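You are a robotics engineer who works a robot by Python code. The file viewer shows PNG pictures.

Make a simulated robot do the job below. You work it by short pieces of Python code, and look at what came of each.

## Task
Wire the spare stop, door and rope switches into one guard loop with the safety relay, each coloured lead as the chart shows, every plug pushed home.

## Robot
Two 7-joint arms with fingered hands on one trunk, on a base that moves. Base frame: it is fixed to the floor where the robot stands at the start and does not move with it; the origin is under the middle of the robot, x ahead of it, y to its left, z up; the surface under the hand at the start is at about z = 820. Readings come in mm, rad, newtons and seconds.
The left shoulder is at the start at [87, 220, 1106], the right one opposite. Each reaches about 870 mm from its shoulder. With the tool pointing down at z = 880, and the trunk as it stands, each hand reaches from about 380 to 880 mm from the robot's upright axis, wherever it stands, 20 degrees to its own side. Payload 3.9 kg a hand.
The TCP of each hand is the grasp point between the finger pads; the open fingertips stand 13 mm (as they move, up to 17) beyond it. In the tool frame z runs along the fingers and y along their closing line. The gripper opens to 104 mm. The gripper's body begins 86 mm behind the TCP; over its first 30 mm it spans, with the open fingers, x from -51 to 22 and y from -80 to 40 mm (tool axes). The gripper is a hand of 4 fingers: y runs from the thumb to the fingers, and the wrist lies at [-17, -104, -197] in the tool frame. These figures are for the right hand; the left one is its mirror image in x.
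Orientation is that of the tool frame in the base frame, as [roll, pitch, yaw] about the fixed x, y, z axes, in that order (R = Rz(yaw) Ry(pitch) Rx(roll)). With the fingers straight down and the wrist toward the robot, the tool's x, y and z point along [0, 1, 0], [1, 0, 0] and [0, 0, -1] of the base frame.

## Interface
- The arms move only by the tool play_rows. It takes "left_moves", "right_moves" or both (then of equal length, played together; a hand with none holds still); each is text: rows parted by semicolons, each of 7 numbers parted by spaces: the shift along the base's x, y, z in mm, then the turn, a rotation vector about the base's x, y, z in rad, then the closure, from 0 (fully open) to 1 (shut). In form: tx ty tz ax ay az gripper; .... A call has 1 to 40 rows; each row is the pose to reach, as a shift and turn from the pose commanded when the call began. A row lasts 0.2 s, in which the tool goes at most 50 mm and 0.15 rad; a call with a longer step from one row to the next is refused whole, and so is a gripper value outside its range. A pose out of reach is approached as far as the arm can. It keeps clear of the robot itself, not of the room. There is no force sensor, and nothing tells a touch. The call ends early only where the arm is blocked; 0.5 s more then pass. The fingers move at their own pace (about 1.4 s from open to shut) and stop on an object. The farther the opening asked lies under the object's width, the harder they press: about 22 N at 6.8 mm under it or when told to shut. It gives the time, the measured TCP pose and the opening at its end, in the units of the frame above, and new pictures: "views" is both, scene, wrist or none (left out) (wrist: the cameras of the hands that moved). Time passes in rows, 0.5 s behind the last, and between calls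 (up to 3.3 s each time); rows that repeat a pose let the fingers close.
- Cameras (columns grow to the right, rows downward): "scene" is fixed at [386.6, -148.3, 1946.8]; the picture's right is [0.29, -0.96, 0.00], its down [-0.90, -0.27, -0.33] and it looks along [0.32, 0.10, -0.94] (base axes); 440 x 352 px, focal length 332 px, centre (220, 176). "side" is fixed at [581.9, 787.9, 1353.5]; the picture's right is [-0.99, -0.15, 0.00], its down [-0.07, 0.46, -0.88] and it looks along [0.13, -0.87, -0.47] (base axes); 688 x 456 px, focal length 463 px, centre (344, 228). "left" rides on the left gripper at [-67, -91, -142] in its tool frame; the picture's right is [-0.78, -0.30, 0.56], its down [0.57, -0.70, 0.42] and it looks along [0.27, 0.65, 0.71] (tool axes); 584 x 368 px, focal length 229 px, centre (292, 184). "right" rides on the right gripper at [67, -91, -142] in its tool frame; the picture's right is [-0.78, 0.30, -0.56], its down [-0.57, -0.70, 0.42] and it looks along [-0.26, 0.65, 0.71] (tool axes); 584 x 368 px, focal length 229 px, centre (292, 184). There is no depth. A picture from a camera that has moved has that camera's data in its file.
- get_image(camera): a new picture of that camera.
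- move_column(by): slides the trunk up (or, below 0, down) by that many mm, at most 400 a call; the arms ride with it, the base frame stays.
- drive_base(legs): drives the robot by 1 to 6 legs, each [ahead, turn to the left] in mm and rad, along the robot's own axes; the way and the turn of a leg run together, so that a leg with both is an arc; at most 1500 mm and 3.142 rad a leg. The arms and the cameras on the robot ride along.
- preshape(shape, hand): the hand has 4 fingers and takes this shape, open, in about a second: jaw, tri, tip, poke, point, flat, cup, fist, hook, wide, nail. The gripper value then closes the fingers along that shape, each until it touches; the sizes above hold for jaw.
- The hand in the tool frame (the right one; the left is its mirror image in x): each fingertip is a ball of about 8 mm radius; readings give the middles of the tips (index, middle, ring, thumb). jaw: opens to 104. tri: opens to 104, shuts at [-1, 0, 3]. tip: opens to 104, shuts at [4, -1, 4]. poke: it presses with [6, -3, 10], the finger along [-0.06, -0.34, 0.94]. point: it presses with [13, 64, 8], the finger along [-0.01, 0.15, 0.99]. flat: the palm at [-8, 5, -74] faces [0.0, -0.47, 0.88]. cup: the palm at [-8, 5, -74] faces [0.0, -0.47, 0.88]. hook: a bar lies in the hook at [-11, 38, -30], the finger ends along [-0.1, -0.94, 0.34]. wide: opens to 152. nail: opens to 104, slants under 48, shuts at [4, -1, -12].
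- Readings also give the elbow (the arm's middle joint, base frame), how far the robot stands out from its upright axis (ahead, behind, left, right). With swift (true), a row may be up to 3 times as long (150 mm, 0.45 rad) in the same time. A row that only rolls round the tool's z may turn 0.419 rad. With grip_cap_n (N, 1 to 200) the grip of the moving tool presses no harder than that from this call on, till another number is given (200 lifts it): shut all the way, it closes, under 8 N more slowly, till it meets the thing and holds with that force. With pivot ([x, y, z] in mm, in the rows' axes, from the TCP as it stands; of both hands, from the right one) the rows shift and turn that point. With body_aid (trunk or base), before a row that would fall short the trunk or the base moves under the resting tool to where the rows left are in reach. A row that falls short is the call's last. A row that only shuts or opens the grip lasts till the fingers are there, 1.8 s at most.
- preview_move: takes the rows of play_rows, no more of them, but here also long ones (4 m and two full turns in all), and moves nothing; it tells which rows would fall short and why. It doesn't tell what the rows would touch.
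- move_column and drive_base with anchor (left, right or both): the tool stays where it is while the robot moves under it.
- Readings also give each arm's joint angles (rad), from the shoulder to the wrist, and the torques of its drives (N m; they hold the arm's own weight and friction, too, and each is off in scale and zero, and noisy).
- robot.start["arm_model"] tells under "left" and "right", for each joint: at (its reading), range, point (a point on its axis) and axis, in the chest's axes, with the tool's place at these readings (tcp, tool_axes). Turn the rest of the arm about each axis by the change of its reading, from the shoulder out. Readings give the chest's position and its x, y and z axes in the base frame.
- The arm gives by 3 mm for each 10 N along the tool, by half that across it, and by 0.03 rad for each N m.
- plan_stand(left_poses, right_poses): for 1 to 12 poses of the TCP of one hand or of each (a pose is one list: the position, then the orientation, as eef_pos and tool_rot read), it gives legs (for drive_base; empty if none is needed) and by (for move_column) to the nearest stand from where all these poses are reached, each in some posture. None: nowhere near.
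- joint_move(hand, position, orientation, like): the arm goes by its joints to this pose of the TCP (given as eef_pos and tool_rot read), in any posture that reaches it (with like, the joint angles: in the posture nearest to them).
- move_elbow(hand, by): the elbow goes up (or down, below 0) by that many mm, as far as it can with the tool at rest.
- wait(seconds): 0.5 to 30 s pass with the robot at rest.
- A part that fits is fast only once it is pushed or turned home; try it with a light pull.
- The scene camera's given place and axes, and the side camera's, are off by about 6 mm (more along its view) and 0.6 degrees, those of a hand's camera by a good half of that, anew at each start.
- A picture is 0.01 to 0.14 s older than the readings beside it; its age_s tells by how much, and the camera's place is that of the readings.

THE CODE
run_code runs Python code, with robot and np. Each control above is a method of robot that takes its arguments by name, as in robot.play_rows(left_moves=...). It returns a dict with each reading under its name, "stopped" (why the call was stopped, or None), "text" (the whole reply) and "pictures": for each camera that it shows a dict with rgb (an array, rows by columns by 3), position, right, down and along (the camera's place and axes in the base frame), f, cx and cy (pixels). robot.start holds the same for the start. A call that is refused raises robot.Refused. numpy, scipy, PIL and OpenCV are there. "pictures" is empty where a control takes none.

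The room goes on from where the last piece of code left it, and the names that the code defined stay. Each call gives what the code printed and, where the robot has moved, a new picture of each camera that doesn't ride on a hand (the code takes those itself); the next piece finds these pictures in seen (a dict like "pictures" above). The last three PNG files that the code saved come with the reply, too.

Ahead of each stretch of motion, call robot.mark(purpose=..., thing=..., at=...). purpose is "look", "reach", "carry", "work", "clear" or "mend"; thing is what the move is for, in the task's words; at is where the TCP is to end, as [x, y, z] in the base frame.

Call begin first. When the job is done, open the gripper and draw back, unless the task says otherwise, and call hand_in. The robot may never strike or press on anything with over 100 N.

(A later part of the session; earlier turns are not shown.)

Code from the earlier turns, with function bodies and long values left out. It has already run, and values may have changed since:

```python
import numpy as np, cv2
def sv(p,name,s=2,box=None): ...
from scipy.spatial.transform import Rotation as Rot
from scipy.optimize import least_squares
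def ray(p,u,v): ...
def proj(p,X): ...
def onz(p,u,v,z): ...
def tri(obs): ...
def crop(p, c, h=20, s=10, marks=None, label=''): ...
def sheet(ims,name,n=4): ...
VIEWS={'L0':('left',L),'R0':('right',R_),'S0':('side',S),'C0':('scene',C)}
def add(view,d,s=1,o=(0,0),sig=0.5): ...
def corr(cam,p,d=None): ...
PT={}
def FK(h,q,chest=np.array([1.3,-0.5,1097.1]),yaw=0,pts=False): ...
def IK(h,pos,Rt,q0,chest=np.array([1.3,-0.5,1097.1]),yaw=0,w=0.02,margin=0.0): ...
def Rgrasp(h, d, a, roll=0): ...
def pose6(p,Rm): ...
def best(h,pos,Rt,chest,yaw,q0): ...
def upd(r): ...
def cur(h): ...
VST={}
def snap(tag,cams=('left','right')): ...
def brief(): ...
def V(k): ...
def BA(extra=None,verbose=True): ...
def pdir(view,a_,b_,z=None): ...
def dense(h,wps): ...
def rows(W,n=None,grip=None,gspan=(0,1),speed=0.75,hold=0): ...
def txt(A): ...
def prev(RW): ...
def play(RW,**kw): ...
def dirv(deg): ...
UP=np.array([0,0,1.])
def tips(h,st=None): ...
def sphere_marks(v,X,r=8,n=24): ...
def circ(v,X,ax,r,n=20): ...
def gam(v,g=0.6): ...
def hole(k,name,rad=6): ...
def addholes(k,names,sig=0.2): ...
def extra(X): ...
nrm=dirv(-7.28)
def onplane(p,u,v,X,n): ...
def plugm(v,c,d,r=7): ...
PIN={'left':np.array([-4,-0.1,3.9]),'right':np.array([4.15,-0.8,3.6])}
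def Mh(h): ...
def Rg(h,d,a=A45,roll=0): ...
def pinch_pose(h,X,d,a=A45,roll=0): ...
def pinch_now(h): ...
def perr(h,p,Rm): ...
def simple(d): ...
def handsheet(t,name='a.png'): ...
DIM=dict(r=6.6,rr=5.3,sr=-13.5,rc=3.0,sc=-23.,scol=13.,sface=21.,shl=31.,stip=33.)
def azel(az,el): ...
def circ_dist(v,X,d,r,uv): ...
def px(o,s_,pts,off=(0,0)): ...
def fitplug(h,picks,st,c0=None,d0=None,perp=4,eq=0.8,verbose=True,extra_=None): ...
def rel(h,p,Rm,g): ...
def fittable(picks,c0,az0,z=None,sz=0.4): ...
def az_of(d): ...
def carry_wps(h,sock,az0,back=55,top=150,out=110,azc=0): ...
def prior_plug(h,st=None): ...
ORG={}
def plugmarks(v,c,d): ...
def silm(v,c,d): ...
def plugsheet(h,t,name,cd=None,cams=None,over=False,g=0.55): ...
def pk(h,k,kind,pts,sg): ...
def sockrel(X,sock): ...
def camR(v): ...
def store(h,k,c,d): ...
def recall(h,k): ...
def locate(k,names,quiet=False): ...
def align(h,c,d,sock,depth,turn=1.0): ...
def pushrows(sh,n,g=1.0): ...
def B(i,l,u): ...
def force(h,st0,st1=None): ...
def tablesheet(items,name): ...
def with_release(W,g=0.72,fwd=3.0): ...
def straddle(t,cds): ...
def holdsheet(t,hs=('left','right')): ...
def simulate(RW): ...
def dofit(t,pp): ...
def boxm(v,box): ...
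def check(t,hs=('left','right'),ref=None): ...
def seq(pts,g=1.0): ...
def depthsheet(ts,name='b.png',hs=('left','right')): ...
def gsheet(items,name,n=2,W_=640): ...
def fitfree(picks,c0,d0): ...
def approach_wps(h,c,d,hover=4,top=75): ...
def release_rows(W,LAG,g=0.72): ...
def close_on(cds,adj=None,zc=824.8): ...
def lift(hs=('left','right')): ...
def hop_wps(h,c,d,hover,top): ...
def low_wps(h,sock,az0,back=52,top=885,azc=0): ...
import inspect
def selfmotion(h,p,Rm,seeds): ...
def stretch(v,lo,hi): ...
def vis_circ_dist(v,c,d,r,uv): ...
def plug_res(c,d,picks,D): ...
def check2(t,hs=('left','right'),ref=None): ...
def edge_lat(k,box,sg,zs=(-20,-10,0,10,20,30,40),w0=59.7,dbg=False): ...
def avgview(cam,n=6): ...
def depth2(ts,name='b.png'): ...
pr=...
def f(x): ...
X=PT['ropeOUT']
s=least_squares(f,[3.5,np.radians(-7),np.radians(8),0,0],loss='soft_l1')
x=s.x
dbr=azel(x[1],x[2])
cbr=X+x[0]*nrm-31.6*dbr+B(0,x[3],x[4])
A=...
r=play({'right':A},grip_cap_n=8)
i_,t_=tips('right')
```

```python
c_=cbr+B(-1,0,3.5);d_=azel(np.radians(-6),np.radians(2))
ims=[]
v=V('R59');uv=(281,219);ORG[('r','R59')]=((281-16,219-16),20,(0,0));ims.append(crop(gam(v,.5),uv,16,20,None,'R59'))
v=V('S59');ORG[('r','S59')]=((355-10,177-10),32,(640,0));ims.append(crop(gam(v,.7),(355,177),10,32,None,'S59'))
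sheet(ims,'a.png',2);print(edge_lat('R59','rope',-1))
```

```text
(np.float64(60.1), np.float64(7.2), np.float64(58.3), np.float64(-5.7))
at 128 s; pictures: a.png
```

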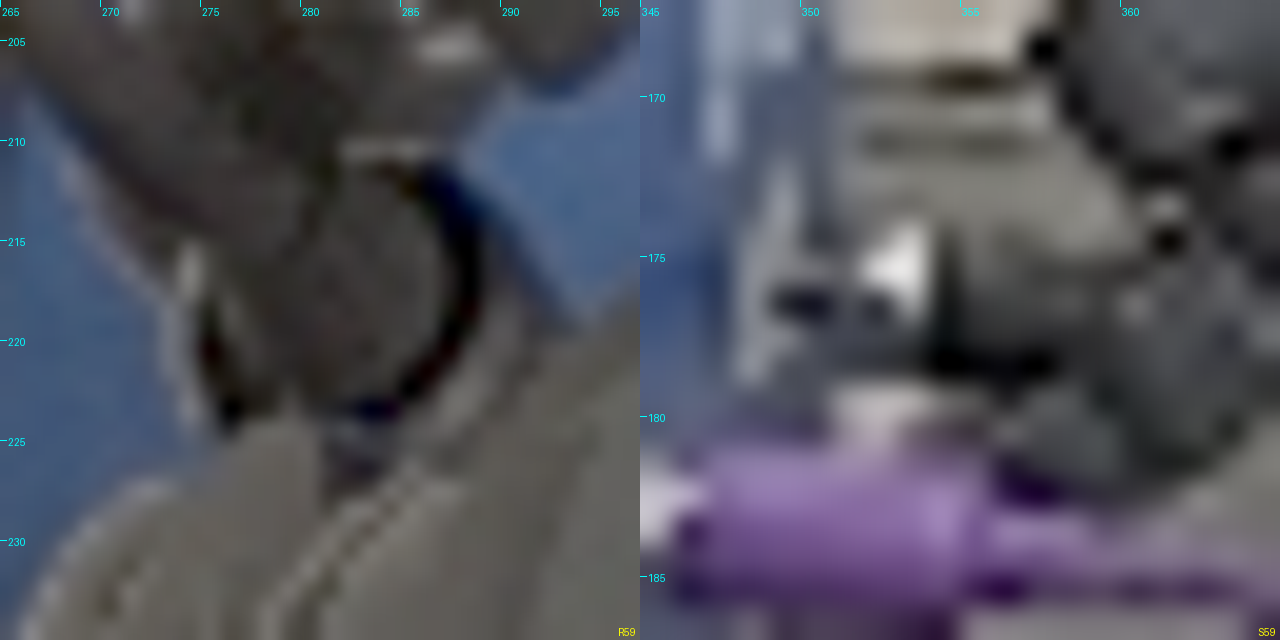

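```python
pr=[pk('r','R59','ring',[(400,175),(450,215),(465,285),(435,365),(375,408),(232,410),(208,345)],0.5),pk('r','R59','sil',[(500,215),(560,310)],0.7),
    pk('r','R59','cone',[(330,175),(310,225)],0.8),
    pk('r','S59','sil',[(950,228),(1020,245),(950,382),(1030,385),(870,382)],0.5),pk('r','S59','col',[(928,310),(925,350)],0.5)]
s=least_squares(f,[3.,np.radians(-6),np.radians(2),0,0],loss='soft_l1');x=s.x;dbr=azel(x[1],x[2]);cbr=X+x[0]*nrm-31.6*dbr+B(0,x[3],x[4]);print(x[0],np.degrees(x[1:3]),x[3:],s.fun.round(1),'centre',sockrel(cbr,'ropeOUT'),'rear',sockrel(cbr-13*dbr,'ropeOUT'))
store('right','R59',cbr,dbr)
gsheet([('r','R59',cbr-10*dbr,16,(cbr,dbr)),('r','S59',cbr+10*dbr,10,(cbr,dbr))],'a.png')
```

```text
2.6199722991071788 [-5.68  1.68] [ 0.02 -0.17] [ 0.   0.3 -0.1  0.  -0.4  1.  -0.8 -0.5 -0.1  0.2 -0.  -0.4 -1.  -0.3 -0.7  0.3 -0.2 -0.2  0.  -0.2 -0.4] centre [-28.95  -0.86  -1.09] rear [-41.94  -1.22  -1.47]
at 128 s; pictures: a.png
```

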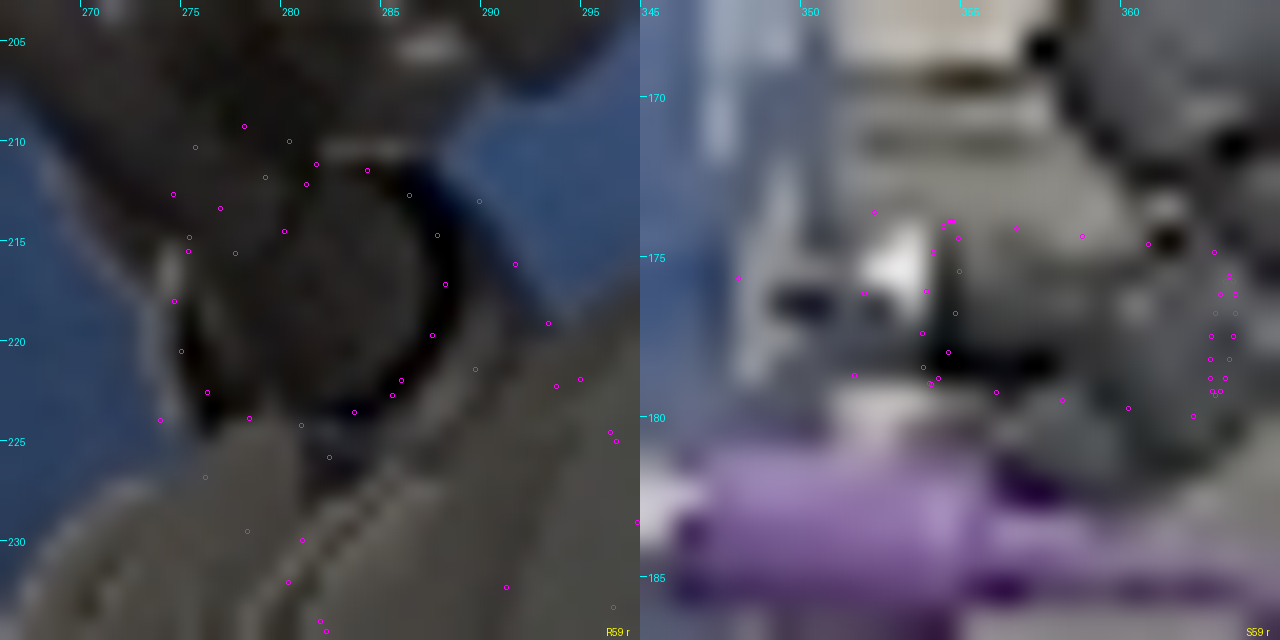

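```python
robot.mark(purpose='work',thing='black plug at rope OUT: firm the grip',at=[float(x) for x in cur('right')[0]])
r=play({'right':seq([(0.3,0.4,0),(0.6,0.8,0),(0.8,0.8,0)])},grip_cap_n=17);print(r['stopped'])
def look_r(t,ref):
    snap(t,('right','side'))
    c,d=recall('right','R%d'%t);i_,t_=tips('right')
    print('tip',sockrel(c+31.6*d,'ropeOUT'),'rear',sockrel(c-13*d,'ropeOUT'),'fingers',sockrel(i_,'ropeOUT'),sockrel(t_,'ropeOUT'),np.linalg.norm(i_-t_).round(1),'F',force('right',VST[ref]),edge_lat('R%d'%t,'rope',-1))
    v=V('R%d'%t);a=crop(gam(v,.5),(281,219),16,20,plugmarks(v,c,d),'R%d'%t)
    v=V('S%d'%t);X=PT['ropeOUT'];b=crop(gam(v,.7),(355,177),10,32,circ(v,X-8.6*nrm,nrm,7,14)+circ(v,X,nrm,10.5,14),'S%d'%t)
    sheet([a,b],'a.png',2)
look_r(60,'R59')
```

```text
None
tip [ 2.31 -0.62  0.07] rear [-42.25  -1.81  -1.19] fingers [-32.07   6.84  -6.05] [-31.8  -13.82  -2.66] 20.9 F [ 3.4  1.1 -0.2] (np.float64(60.1), np.float64(7.5), np.float64(58.4), np.float64(-6.0))
at 129 s; pictures: scene, side, a.png
```

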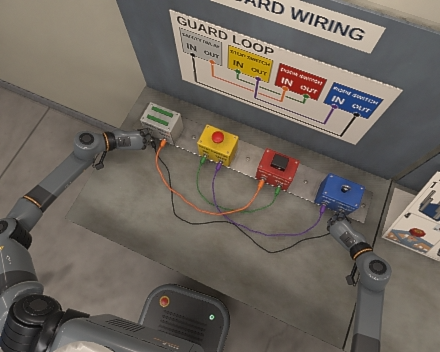

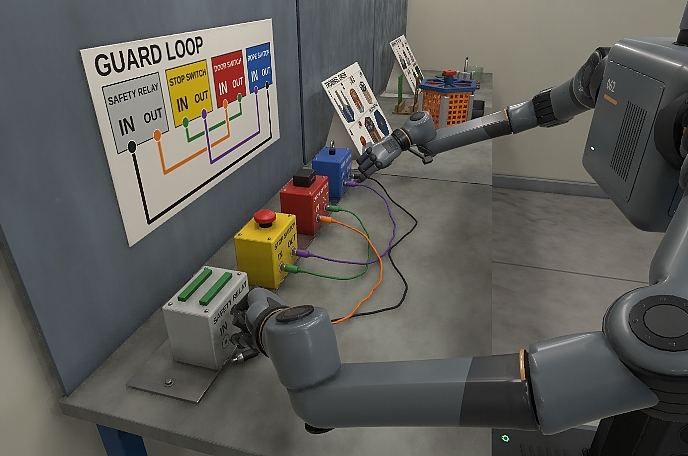

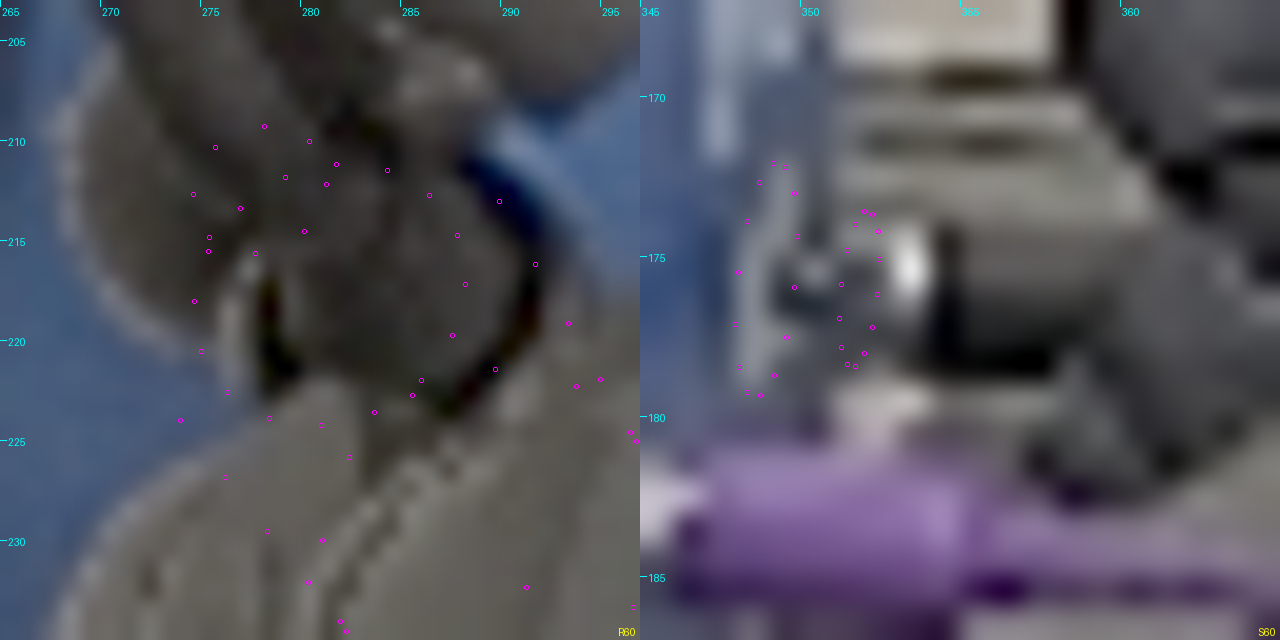

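```python
robot.mark(purpose='work',thing='black plug: push home in rope OUT',at=[float(x) for x in cur('right')[0]+8*nrm])
r=play({'right':seq([(2,0.3,-0.5),(4,0.5,-1),(6,0.6,-1.4),(8,0.6,-1.7)])});print(r['stopped'])
look_r(61,'R59')
```

```text
None
tip [ 9.81 -0.6  -3.84] rear [-34.75  -1.84  -5.09] fingers [-27.89   2.64 -10.56] [-25.02  -7.27  -6.31] 11.2 F [6.6 3.2 1.2] (np.float64(61.1), np.float64(8.4), np.float64(59.3), np.float64(-6.6))
at 130 s; pictures: scene, side, a.png
```

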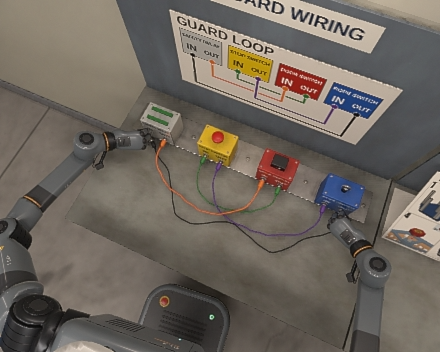

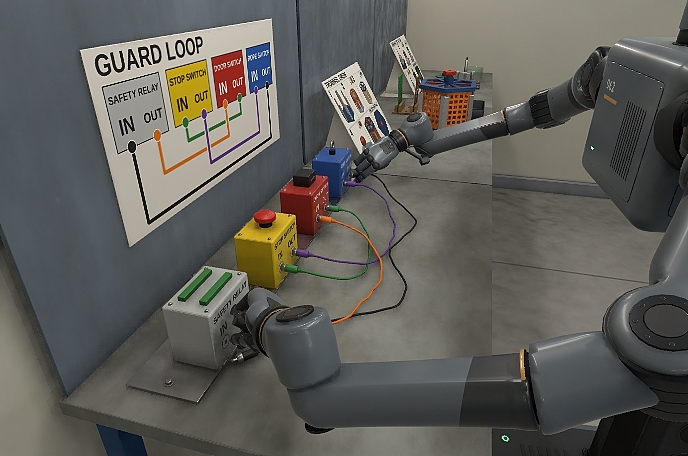

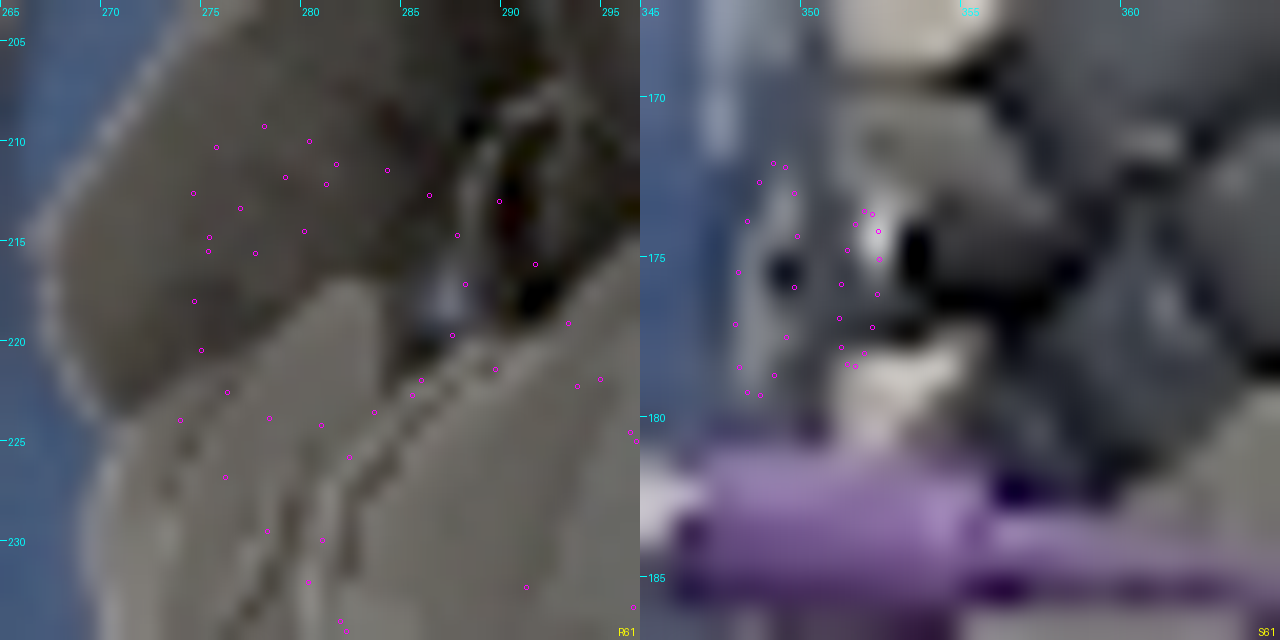

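```python
print('pinch now',sockrel(pinch_now('right'),'ropeOUT'))
robot.mark(purpose='mend',thing='black plug at rope OUT: grip anew behind the barrel',at=[float(x) for x in cur('right')[0]+B(-22,1,7)])
A=np.array([[*B(-3.5,0,0),0,0,0,1],[*B(-3.5,0,0),0,0,0,.72],[*B(-9,0.3,2),0,0,0,.72],[*B(-19,0.6,5.5),0,0,0,.72],[*B(-25,0.8,7),0,0,0,.72]])
r=play({'right':A});print(r['stopped'])
snap(62,('right','side'))
i_,t_=tips('right');print(sockrel(i_,'ropeOUT'),sockrel(t_,'ropeOUT'),'pinch',sockrel(pinch_now('right'),'ropeOUT'),force('right',VST['R58']),edge_lat('R62','rope',-1))
cbr=PT['ropeOUT']+5*nrm-31.6*azel(np.radians(-7),np.radians(5));dbr=azel(np.radians(-7),np.radians(5))
gsheet([('r','R62',cbr-10*dbr,26,None),('r','S62',cbr+5*dbr,10,None)],'a.png')
```

```text
pinch now [-25.57  -0.65 -10.71]
None
[-46.39  23.16   0.65] [-50.63 -22.26  -1.25] pinch [-48.73  -0.08  -0.31] [-0.3  0.2 -0.6] (np.float64(59.8), np.float64(5.7), np.float64(57.9), np.float64(-4.7))
at 133 s; pictures: scene, side, a.png
```

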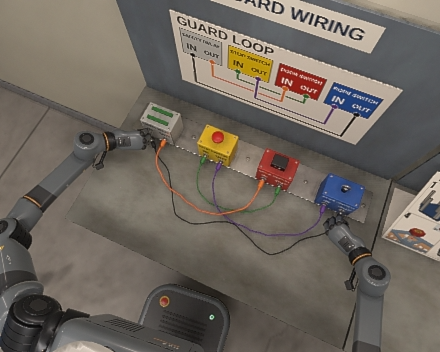

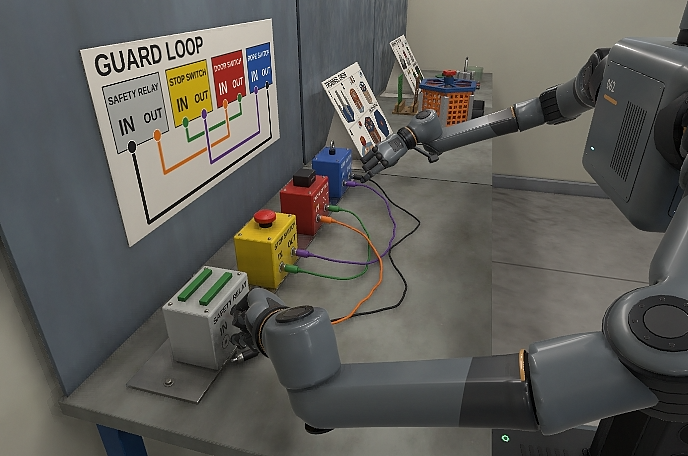

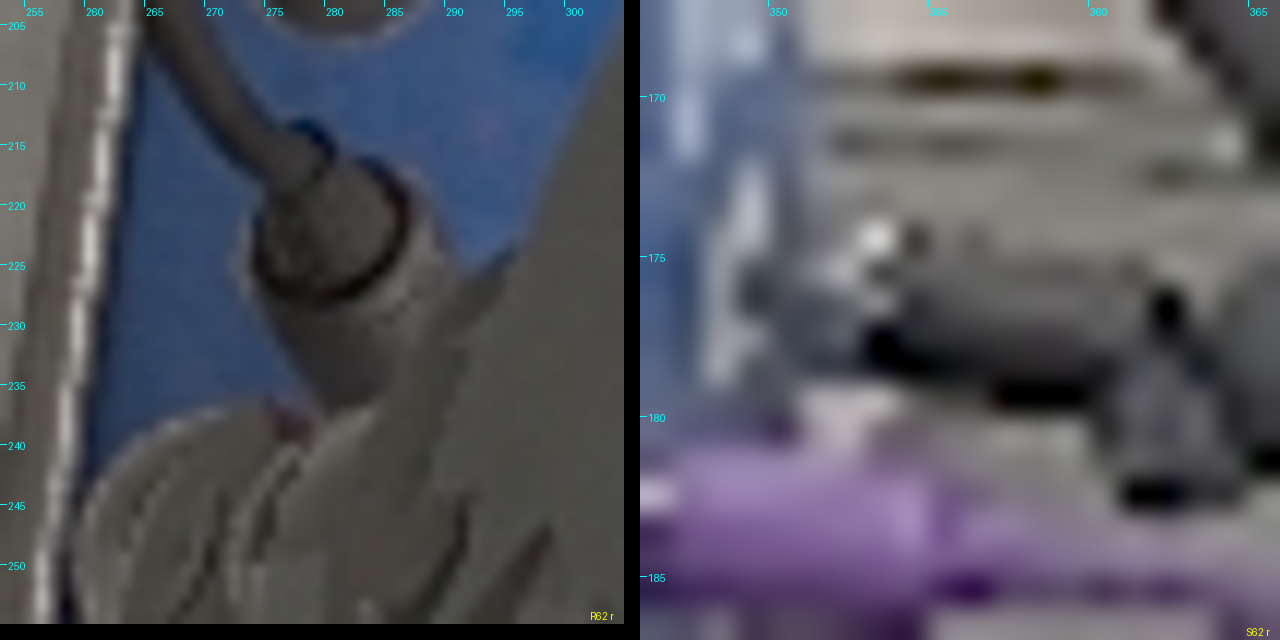

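```python
X=PT['ropeOUT']
pr=[pk('r','R62','ring',[(365,165),(402,205),(385,270),(335,297),(280,288),(258,240)],0.5),pk('r','R62','sil',[(435,215),(458,265),(262,325),(290,375),(318,410)],0.6),
    pk('r','R62','cone',[(300,125),(328,150),(312,182)],0.6),
    pk('r','S62','sil',[(960,240),(1060,262),(940,385),(1040,408)],0.5),pk('r','S62','col',[(865,340),(893,250)],0.5)]
def f(x):
    d=azel(x[1],x[2]);c=X+x[0]*nrm-31.6*d+B(0,x[3],x[4]);return np.array(plug_res(c,d,pr,DIM)+[x[3]/.7,x[4]/.7,(x[0]-5)/3])
s=least_squares(f,[5.,np.radians(-6),np.radians(2),0,0],loss='soft_l1');x=s.x;dbr=azel(x[1],x[2]);cbr=X+x[0]*nrm-31.6*dbr+B(0,x[3],x[4]);print(x[0],np.degrees(x[1:3]),x[3:],s.fun.round(1),'rear',sockrel(cbr-13*dbr,'ropeOUT'),'s=-20',sockrel(cbr-20*dbr,'ropeOUT'))
v=V('R62');i_,t_=tips('right')
a=crop(gam(v,.6),(280,222),40,8,plugmarks(v,cbr,dbr)+sphere_marks(v,i_)+sphere_marks(v,t_),'R62')
v=V('S62');b=crop(gam(v,.7),(360,176),16,20,sphere_marks(v,i_)+sphere_marks(v,t_)+[proj(v,cbr+s_*dbr) for s_ in(13,0,-13,-22)],'S62')
sheet([a,b],'a.png',2)
```

```text
3.091245966641025 [-12.85   2.  ] [-0.12  0.05] [ 0.4  0.2  0.4  0.2  0.2 -0.2 -0.3 -0.4  0.2  0.4 -0.4  0.5 -0.1 -0.3 -0.2 -0.5 -1.  -0.7  0.2 -0.2 -0.2  0.1 -0.6] rear [-41.27   4.2   -1.51] s=-20 [-48.23   4.88  -1.76]
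at 133 s; pictures: a.png
```

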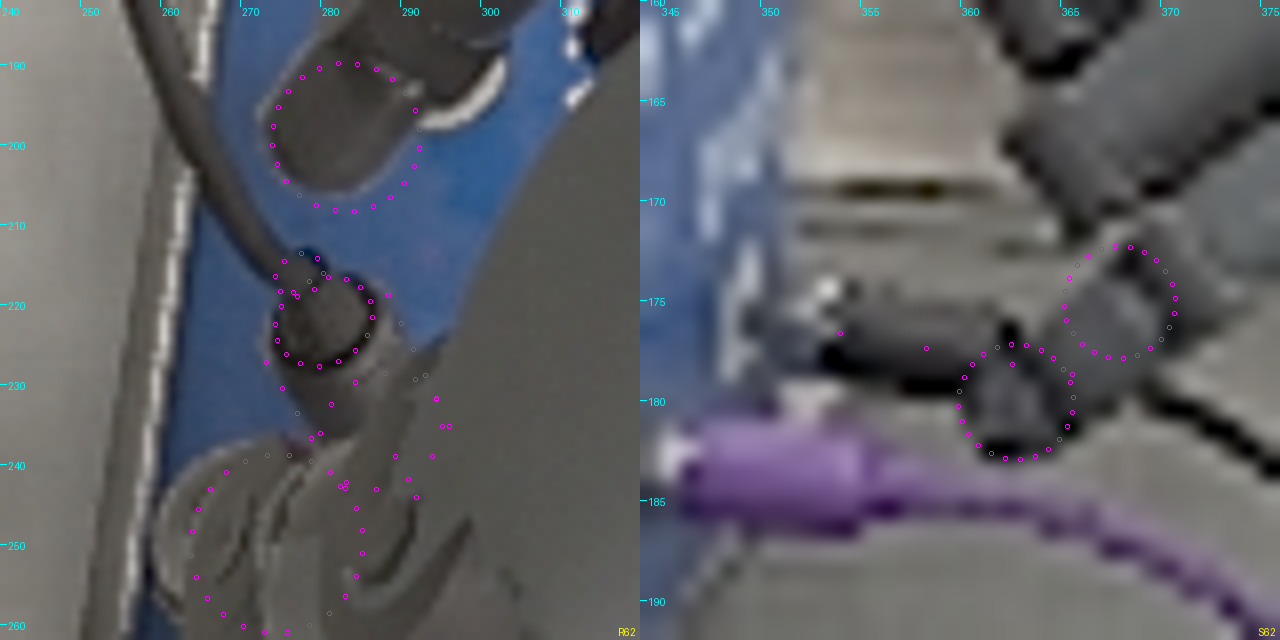

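```python
robot.mark(purpose='mend',thing='black plug at rope OUT: pinch behind the barrel',at=[float(x) for x in cur('right')[0]])
A=np.array([[*B(-1,0.5,-0.5),0,0,0,.8],[*B(-1,0.5,-0.5),0,0,0,1]])
r=play({'right':A},grip_cap_n=7);print(r['stopped'])
def look_r2(t,ref):
    snap(t,('right','side'));i_,t_=tips('right')
    print('fingers',sockrel(i_,'ropeOUT'),sockrel(t_,'ropeOUT'),np.linalg.norm(i_-t_).round(1),'pinch',sockrel(pinch_now('right'),'ropeOUT'),'F',force('right',VST[ref]),edge_lat('R%d'%t,'rope',-1))
    X=PT['ropeOUT'];v=V('R%d'%t);a=crop(gam(v,.5),(279,221),20,16,[proj(v,X-s_*nrm) for s_ in(20,30,40,50,60)],'R%d'%t);ORG[('r','R%d'%t)]=((259,201),16,(0,0))
    v=V('S%d'%t);b=crop(gam(v,.7),(358,177),13,24,circ(v,X-8.6*nrm,nrm,7,14)+circ(v,X,nrm,10.5,14)+[proj(v,X-s_*nrm) for s_ in(20,30,40,50,60)],'S%d'%t);ORG[('r','S%d'%t)]=((345,164),24,(640,0))
    sheet([a,b],'a.png',2)
look_r2(63,'R62')
```

```text
None
fingers [-51.87   5.51  -2.8 ] [-50.55 -10.56   0.04] 16.4 pinch [-51.1    0.32  -0.41] F [ 2.6 -0.6 -0.3] (np.float64(59.4), np.float64(8.2), np.float64(57.7), np.float64(-7.7))
at 135 s; pictures: scene, side, a.png
```

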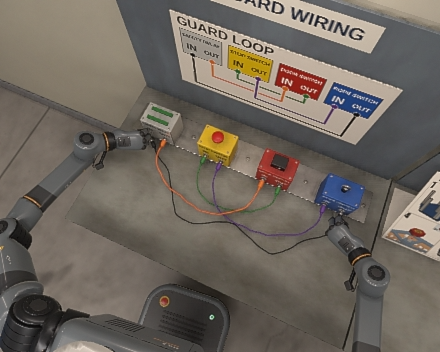

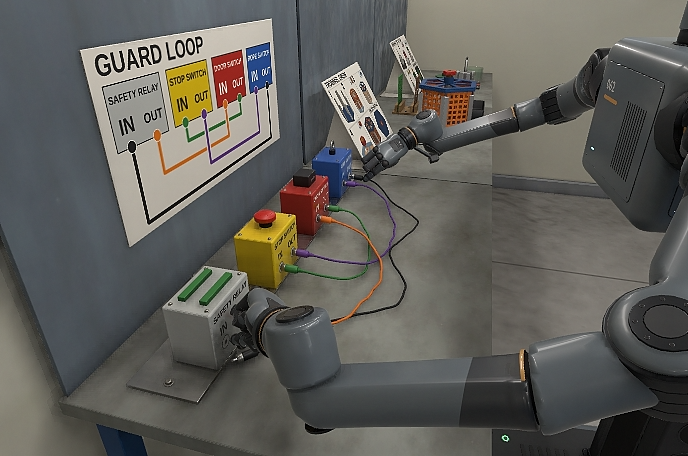

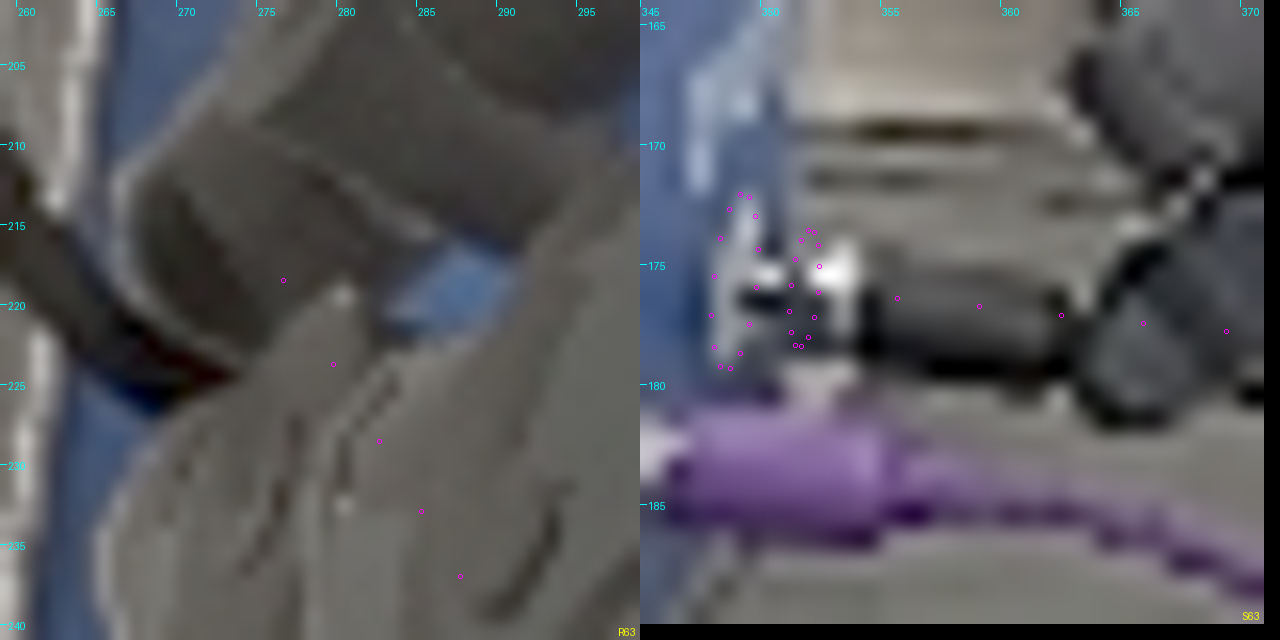

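```python
robot.mark(purpose='work',thing='black plug: push home in rope OUT',at=[float(x) for x in cur('right')[0]+9*nrm])
r=play({'right':seq([(1,1.8,0.8),(3,2.5,1),(5,2.5,1),(7,2.5,0.8),(9,2.5,0.6)])});print(r['stopped'])
look_r2(64,'R62')
```

```text
None
fingers [-45.01   2.83   0.89] [-39.81  -4.     4.56] 9.3 pinch [-42.33   4.36   1.29] F [ 3.4  1.1 -2.3] (np.float64(59.8), np.float64(8.1), np.float64(58.0), np.float64(-7.2))
at 136 s; pictures: scene, side, a.png
```

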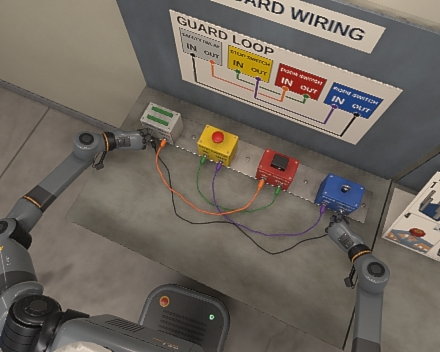

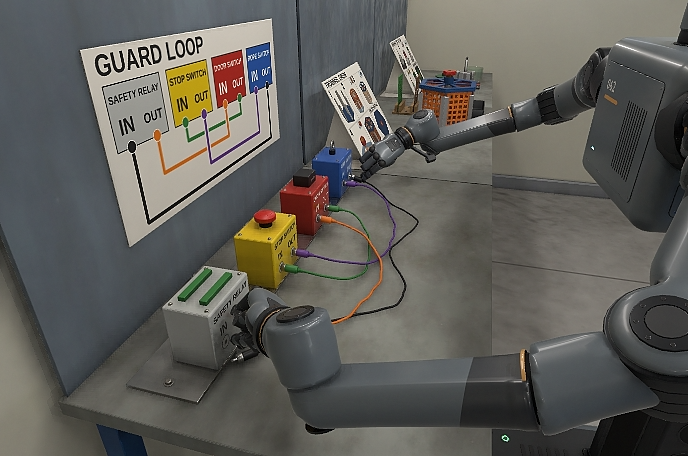

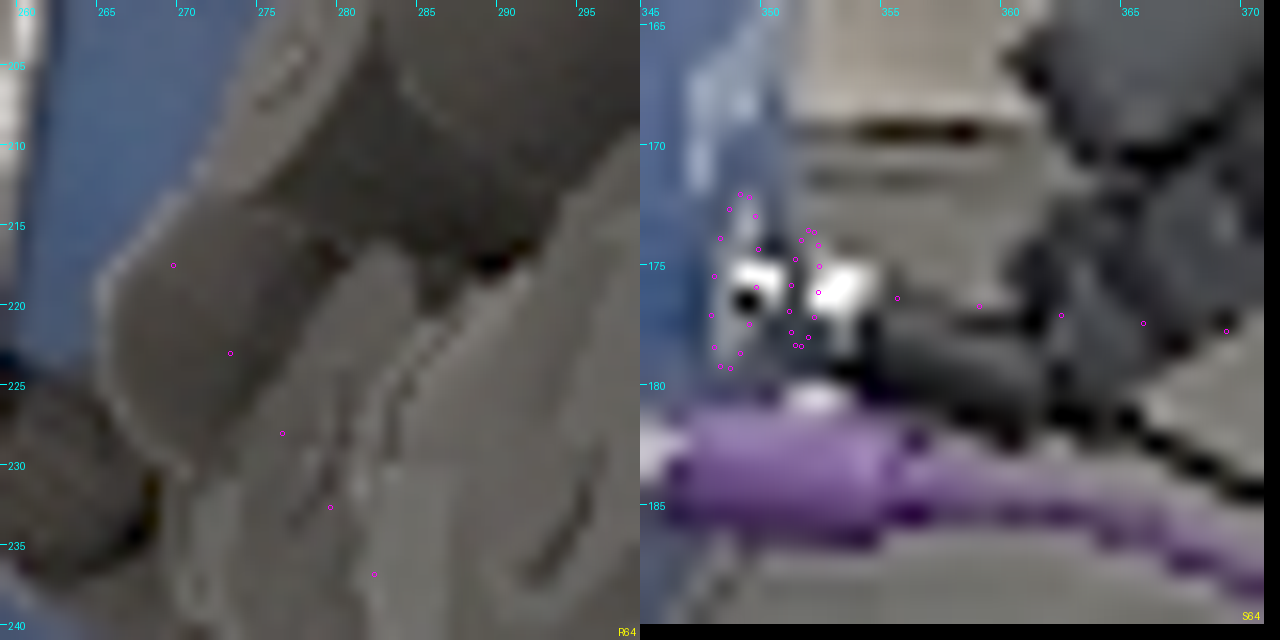

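```python
robot.mark(purpose='mend',thing='black plug at rope OUT: grip anew on the barrel',at=[float(x) for x in cur('right')[0]+B(8,-3,-3)])
A=np.array([[*B(-1.5,0,0),0,0,0,.72],[*B(2,-1.5,-1.5),0,0,0,.72],[*B(7,-3,-3),0,0,0,.72]])
A=np.vstack([[*B(-1.5,0,0),0,0,0,1],A])
r=play({'right':A});print(r['stopped'])
snap(65,('right','side'))
i_,t_=tips('right');print(sockrel(i_,'ropeOUT'),sockrel(t_,'ropeOUT'),'pinch',sockrel(pinch_now('right'),'ropeOUT'),force('right',VST['R58']),edge_lat('R65','rope',-1))
cbr=PT['ropeOUT']+3*nrm-31.6*azel(np.radians(-7),np.radians(6));dbr=azel(np.radians(-7),np.radians(6))
gsheet([('r','R65',cbr-4*dbr,26,None),('r','S65',cbr+5*dbr,10,None)],'a.png')
```

```text
None
[-34.15  22.28  -3.79] [-37.41 -22.15  -6.4 ] pinch [-35.42   0.71  -4.81] [-0.3 -0.3 -0.5] (np.float64(60.2), np.float64(3.9), np.float64(58.6), np.float64(-3.6))
at 139 s; pictures: scene, side, a.png
```

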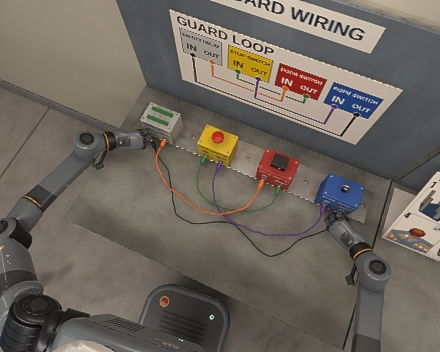

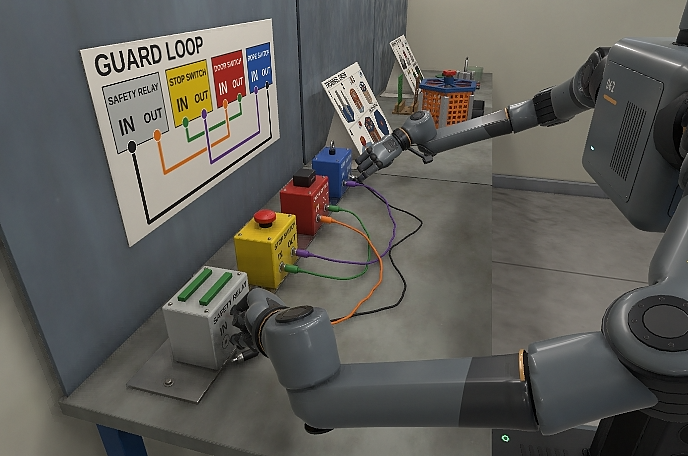

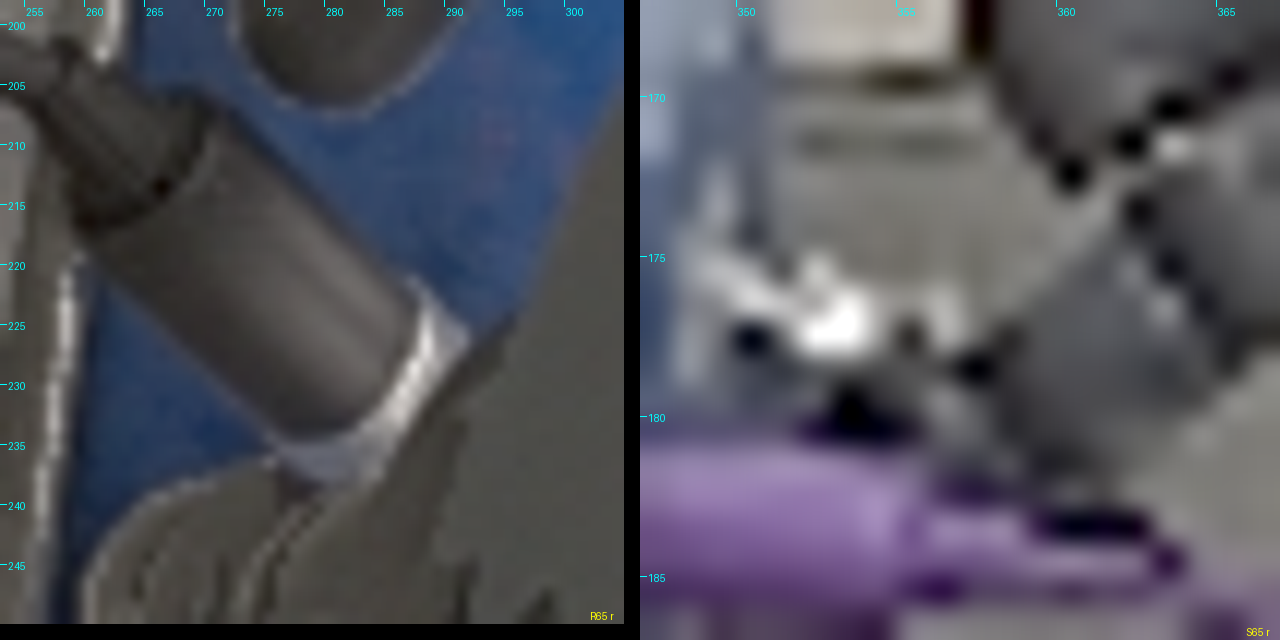

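```python
pr=[pk('r','R65','ring',[(205,112),(198,150),(165,192),(120,220),(88,222)],0.5),pk('r','R65','sil',[(240,122),(320,200),(400,282),(110,275),(190,355),(255,418)],0.5),
    pk('r','R65','col',[(418,320),(395,385),(345,430),(295,441)],0.5),pk('r','R65','cone',[(70,60)],0.8),
    pk('r','S65','sil',[(880,440),(830,428)],0.7)]
def f(x):
    d=azel(x[1],x[2]);c=X+x[0]*nrm-31.6*d+B(0,x[3],x[4]);return np.array(plug_res(c,d,pr,DIM)+[x[3]/.8,x[4]/.8,(x[0]-3)/2])
s=least_squares(f,[3.,np.radians(-6),np.radians(14),0,0],loss='soft_l1');x=s.x;dbr=azel(x[1],x[2]);cbr=X+x[0]*nrm-31.6*dbr+B(0,x[3],x[4]);print(x[0],np.degrees(x[1:3]),x[3:],s.fun.round(1),'rear',sockrel(cbr-13*dbr,'ropeOUT'),'s=-4',sockrel(cbr-4*dbr,'ropeOUT'))
v=V('R65');i_,t_=tips('right')
a=crop(gam(v,.6),(276,220),40,8,plugmarks(v,cbr,dbr)+sphere_marks(v,i_)+sphere_marks(v,t_),'R65')
v=V('S65');b=crop(gam(v,.7),(357,177),13,24,plugmarks(v,cbr,dbr),'S65')
sheet([a,b],'a.png',2)
# history of successful and failed holds in the right hand camera
ims=[]
for k in [k for k in VIEWS if k[0]=='R' and k[1:].isdigit() and int(k[1:]) in (8,10,11,12,13,14,15,16,23,24,25,26,30,31,32,33,34,44,46,47,49,54,56,59)]:
    ims.append(crop(gam(V(k),.5),(275,221),20,6,None,k))
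sheet(ims,'b.png',6)
```

```text
2.9863261395733525 [-15.16  17.04] [ 0.04 -0.07] [ 2.2 -4.3 -8.6 -3.9  1.6 -1.2 -0.7 -0.5 -2.1 -1.3 -0.8 -2.7 -6.2 -5.9 -2.5  3.1 -1.1 -0.6  0.1 -0.1 -0. ] rear [-39.25   5.89 -13.15] s=-4 [-30.73   4.71 -10.51]
at 139 s; pictures: a.png, b.png
```

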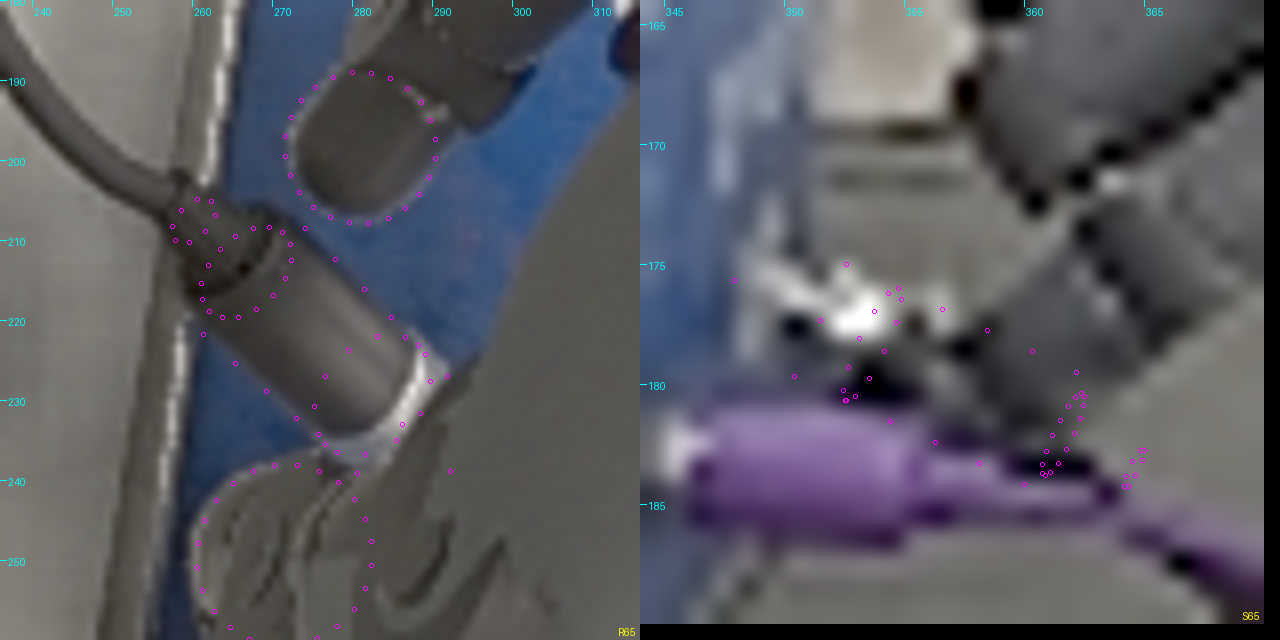

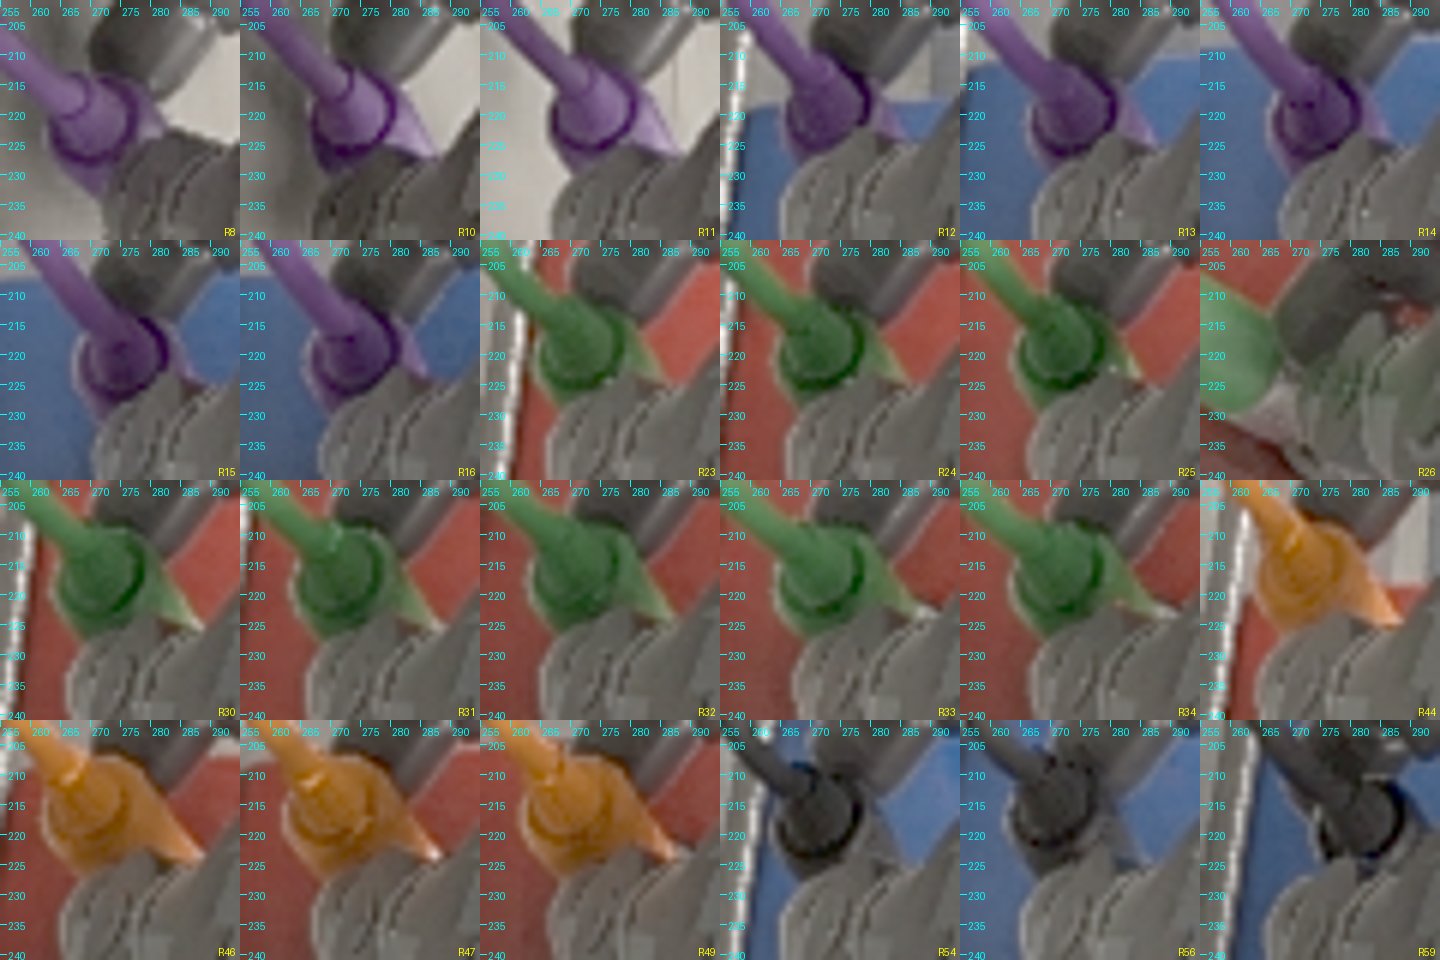

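```python
best=None
for dep in(0,2,4):
    for az in(-25,-15,-7):
        for el in(15,22,30):
            s=least_squares(f,[dep,np.radians(az),np.radians(el),0,0],loss='soft_l1')
            if best is None or s.cost<best.cost: best=s
s=best;x=s.x;dbr=azel(x[1],x[2]);cbr=X+x[0]*nrm-31.6*dbr+B(0,x[3],x[4]);print(x[0],np.degrees(x[1:3]),x[3:],s.fun.round(1),'rear',sockrel(cbr-13*dbr,'ropeOUT'),'s=-4',sockrel(cbr-4*dbr,'ropeOUT'))
v=V('R65');i_,t_=tips('right')
a=crop(gam(v,.6),(276,220),26,12,plugmarks(v,cbr,dbr),'R65')
v=V('S65');b=crop(gam(v,.7),(357,177),13,24,plugmarks(v,cbr,dbr),'S65')
sheet([a,b],'a.png',2)
```

```text
0.3438495799068001 [-17.69  19.16] [ 0.22 -0.5 ] [ 1.3  0.7  0.   0.1  0.2 -1.6 -1.  -0.9 -1.4 -0.6 -0.3 -0.4 -0.5 -0.3 -0.3 -1.2 -1.5 -0.9  0.3 -0.6 -1.3] rear [-41.09   7.82 -15.14] s=-4 [-32.73   6.29 -12.18]
at 139 s; pictures: a.png
```

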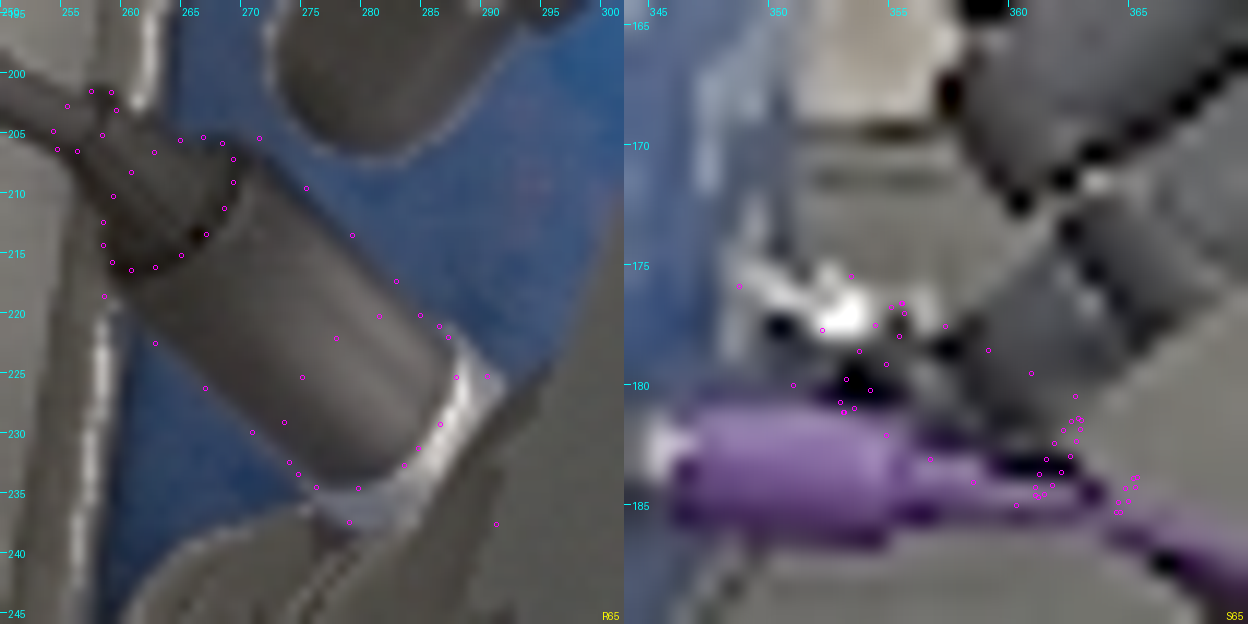

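```python
def rot_between(a,b):
    ax=np.cross(a,b);return Rot.from_rotvec(ax/np.linalg.norm(ax)*np.arcsin(np.linalg.norm(ax))).as_matrix()
p0,R0=cur('right')
Rz=Rot.from_rotvec([0,0,np.radians(-17.7+7.28)]).as_matrix();d1=dirv(-17.7);Rp=rot_between(d1,azel(np.radians(-17.7),np.radians(14)))
R1_=Rp@Rz@R0
upp=np.cross(np.cross(dbr,UP),dbr);upp/=np.linalg.norm(upp)
g=cbr-5*dbr+1.0*upp;p1=g-R1_@PIN['right']
print('pinch target',sockrel(g,'ropeOUT'),'camera z',(p1+R1_@np.array([67,-91,-142])).round(),'wrist',(p1+R1_@np.array([-17,-104,-197])).round())
RW=rows({'right':[(p1,R1_)]},n=6,grip=0.76);prev(RW);simulate(RW)
robot.mark(purpose='mend',thing='black plug at rope OUT: grip anew on the barrel',at=[float(x) for x in p1])
r=play(RW);print(r['stopped'])
snap(66,('right','side'))
i_,t_=tips('right');print(sockrel(i_,'ropeOUT'),sockrel(t_,'ropeOUT'),'pinch',sockrel(pinch_now('right'),'ropeOUT'),perr('right',p1,R1_),edge_lat('R66','rope',-1))
gsheet([('r','R66',cbr-4*dbr,26,(cbr,dbr)),('r','S66',cbr+5*dbr,13,(cbr,dbr))],'a.png')
```

```text
pinch target [-33.98   6.52 -11.57] camera z [ 538. -449.  850.] wrist [ 520. -482.  944.]
6 rows: every row is in reach
right fingertips at the last pose, as now bent (base frame): [[729.0, -414.0, 849.0], [685.0, -432.0, 885.0], [685.0, -440.0, 904.0], [713.0, -456.0, 846.0]]
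right elbow min z 999.0 at [ 183. -444.  999.] end [ 183. -444.  999.] q end [-0.17  0.88 -0.1   1.5  -0.7   0.37  0.46] err 0.0
None
[-27.17  26.28  -8.88] [-38.62 -13.9  -11.85] pinch [-32.43   6.49 -10.66] (array([ 1.53, -0.22,  0.91]), array([-0.8, -2.1, -3.4])) (np.float64(61.0), np.float64(10.5), np.float64(59.4), np.float64(-4.4))
at 140 s; pictures: scene, side, a.png
```

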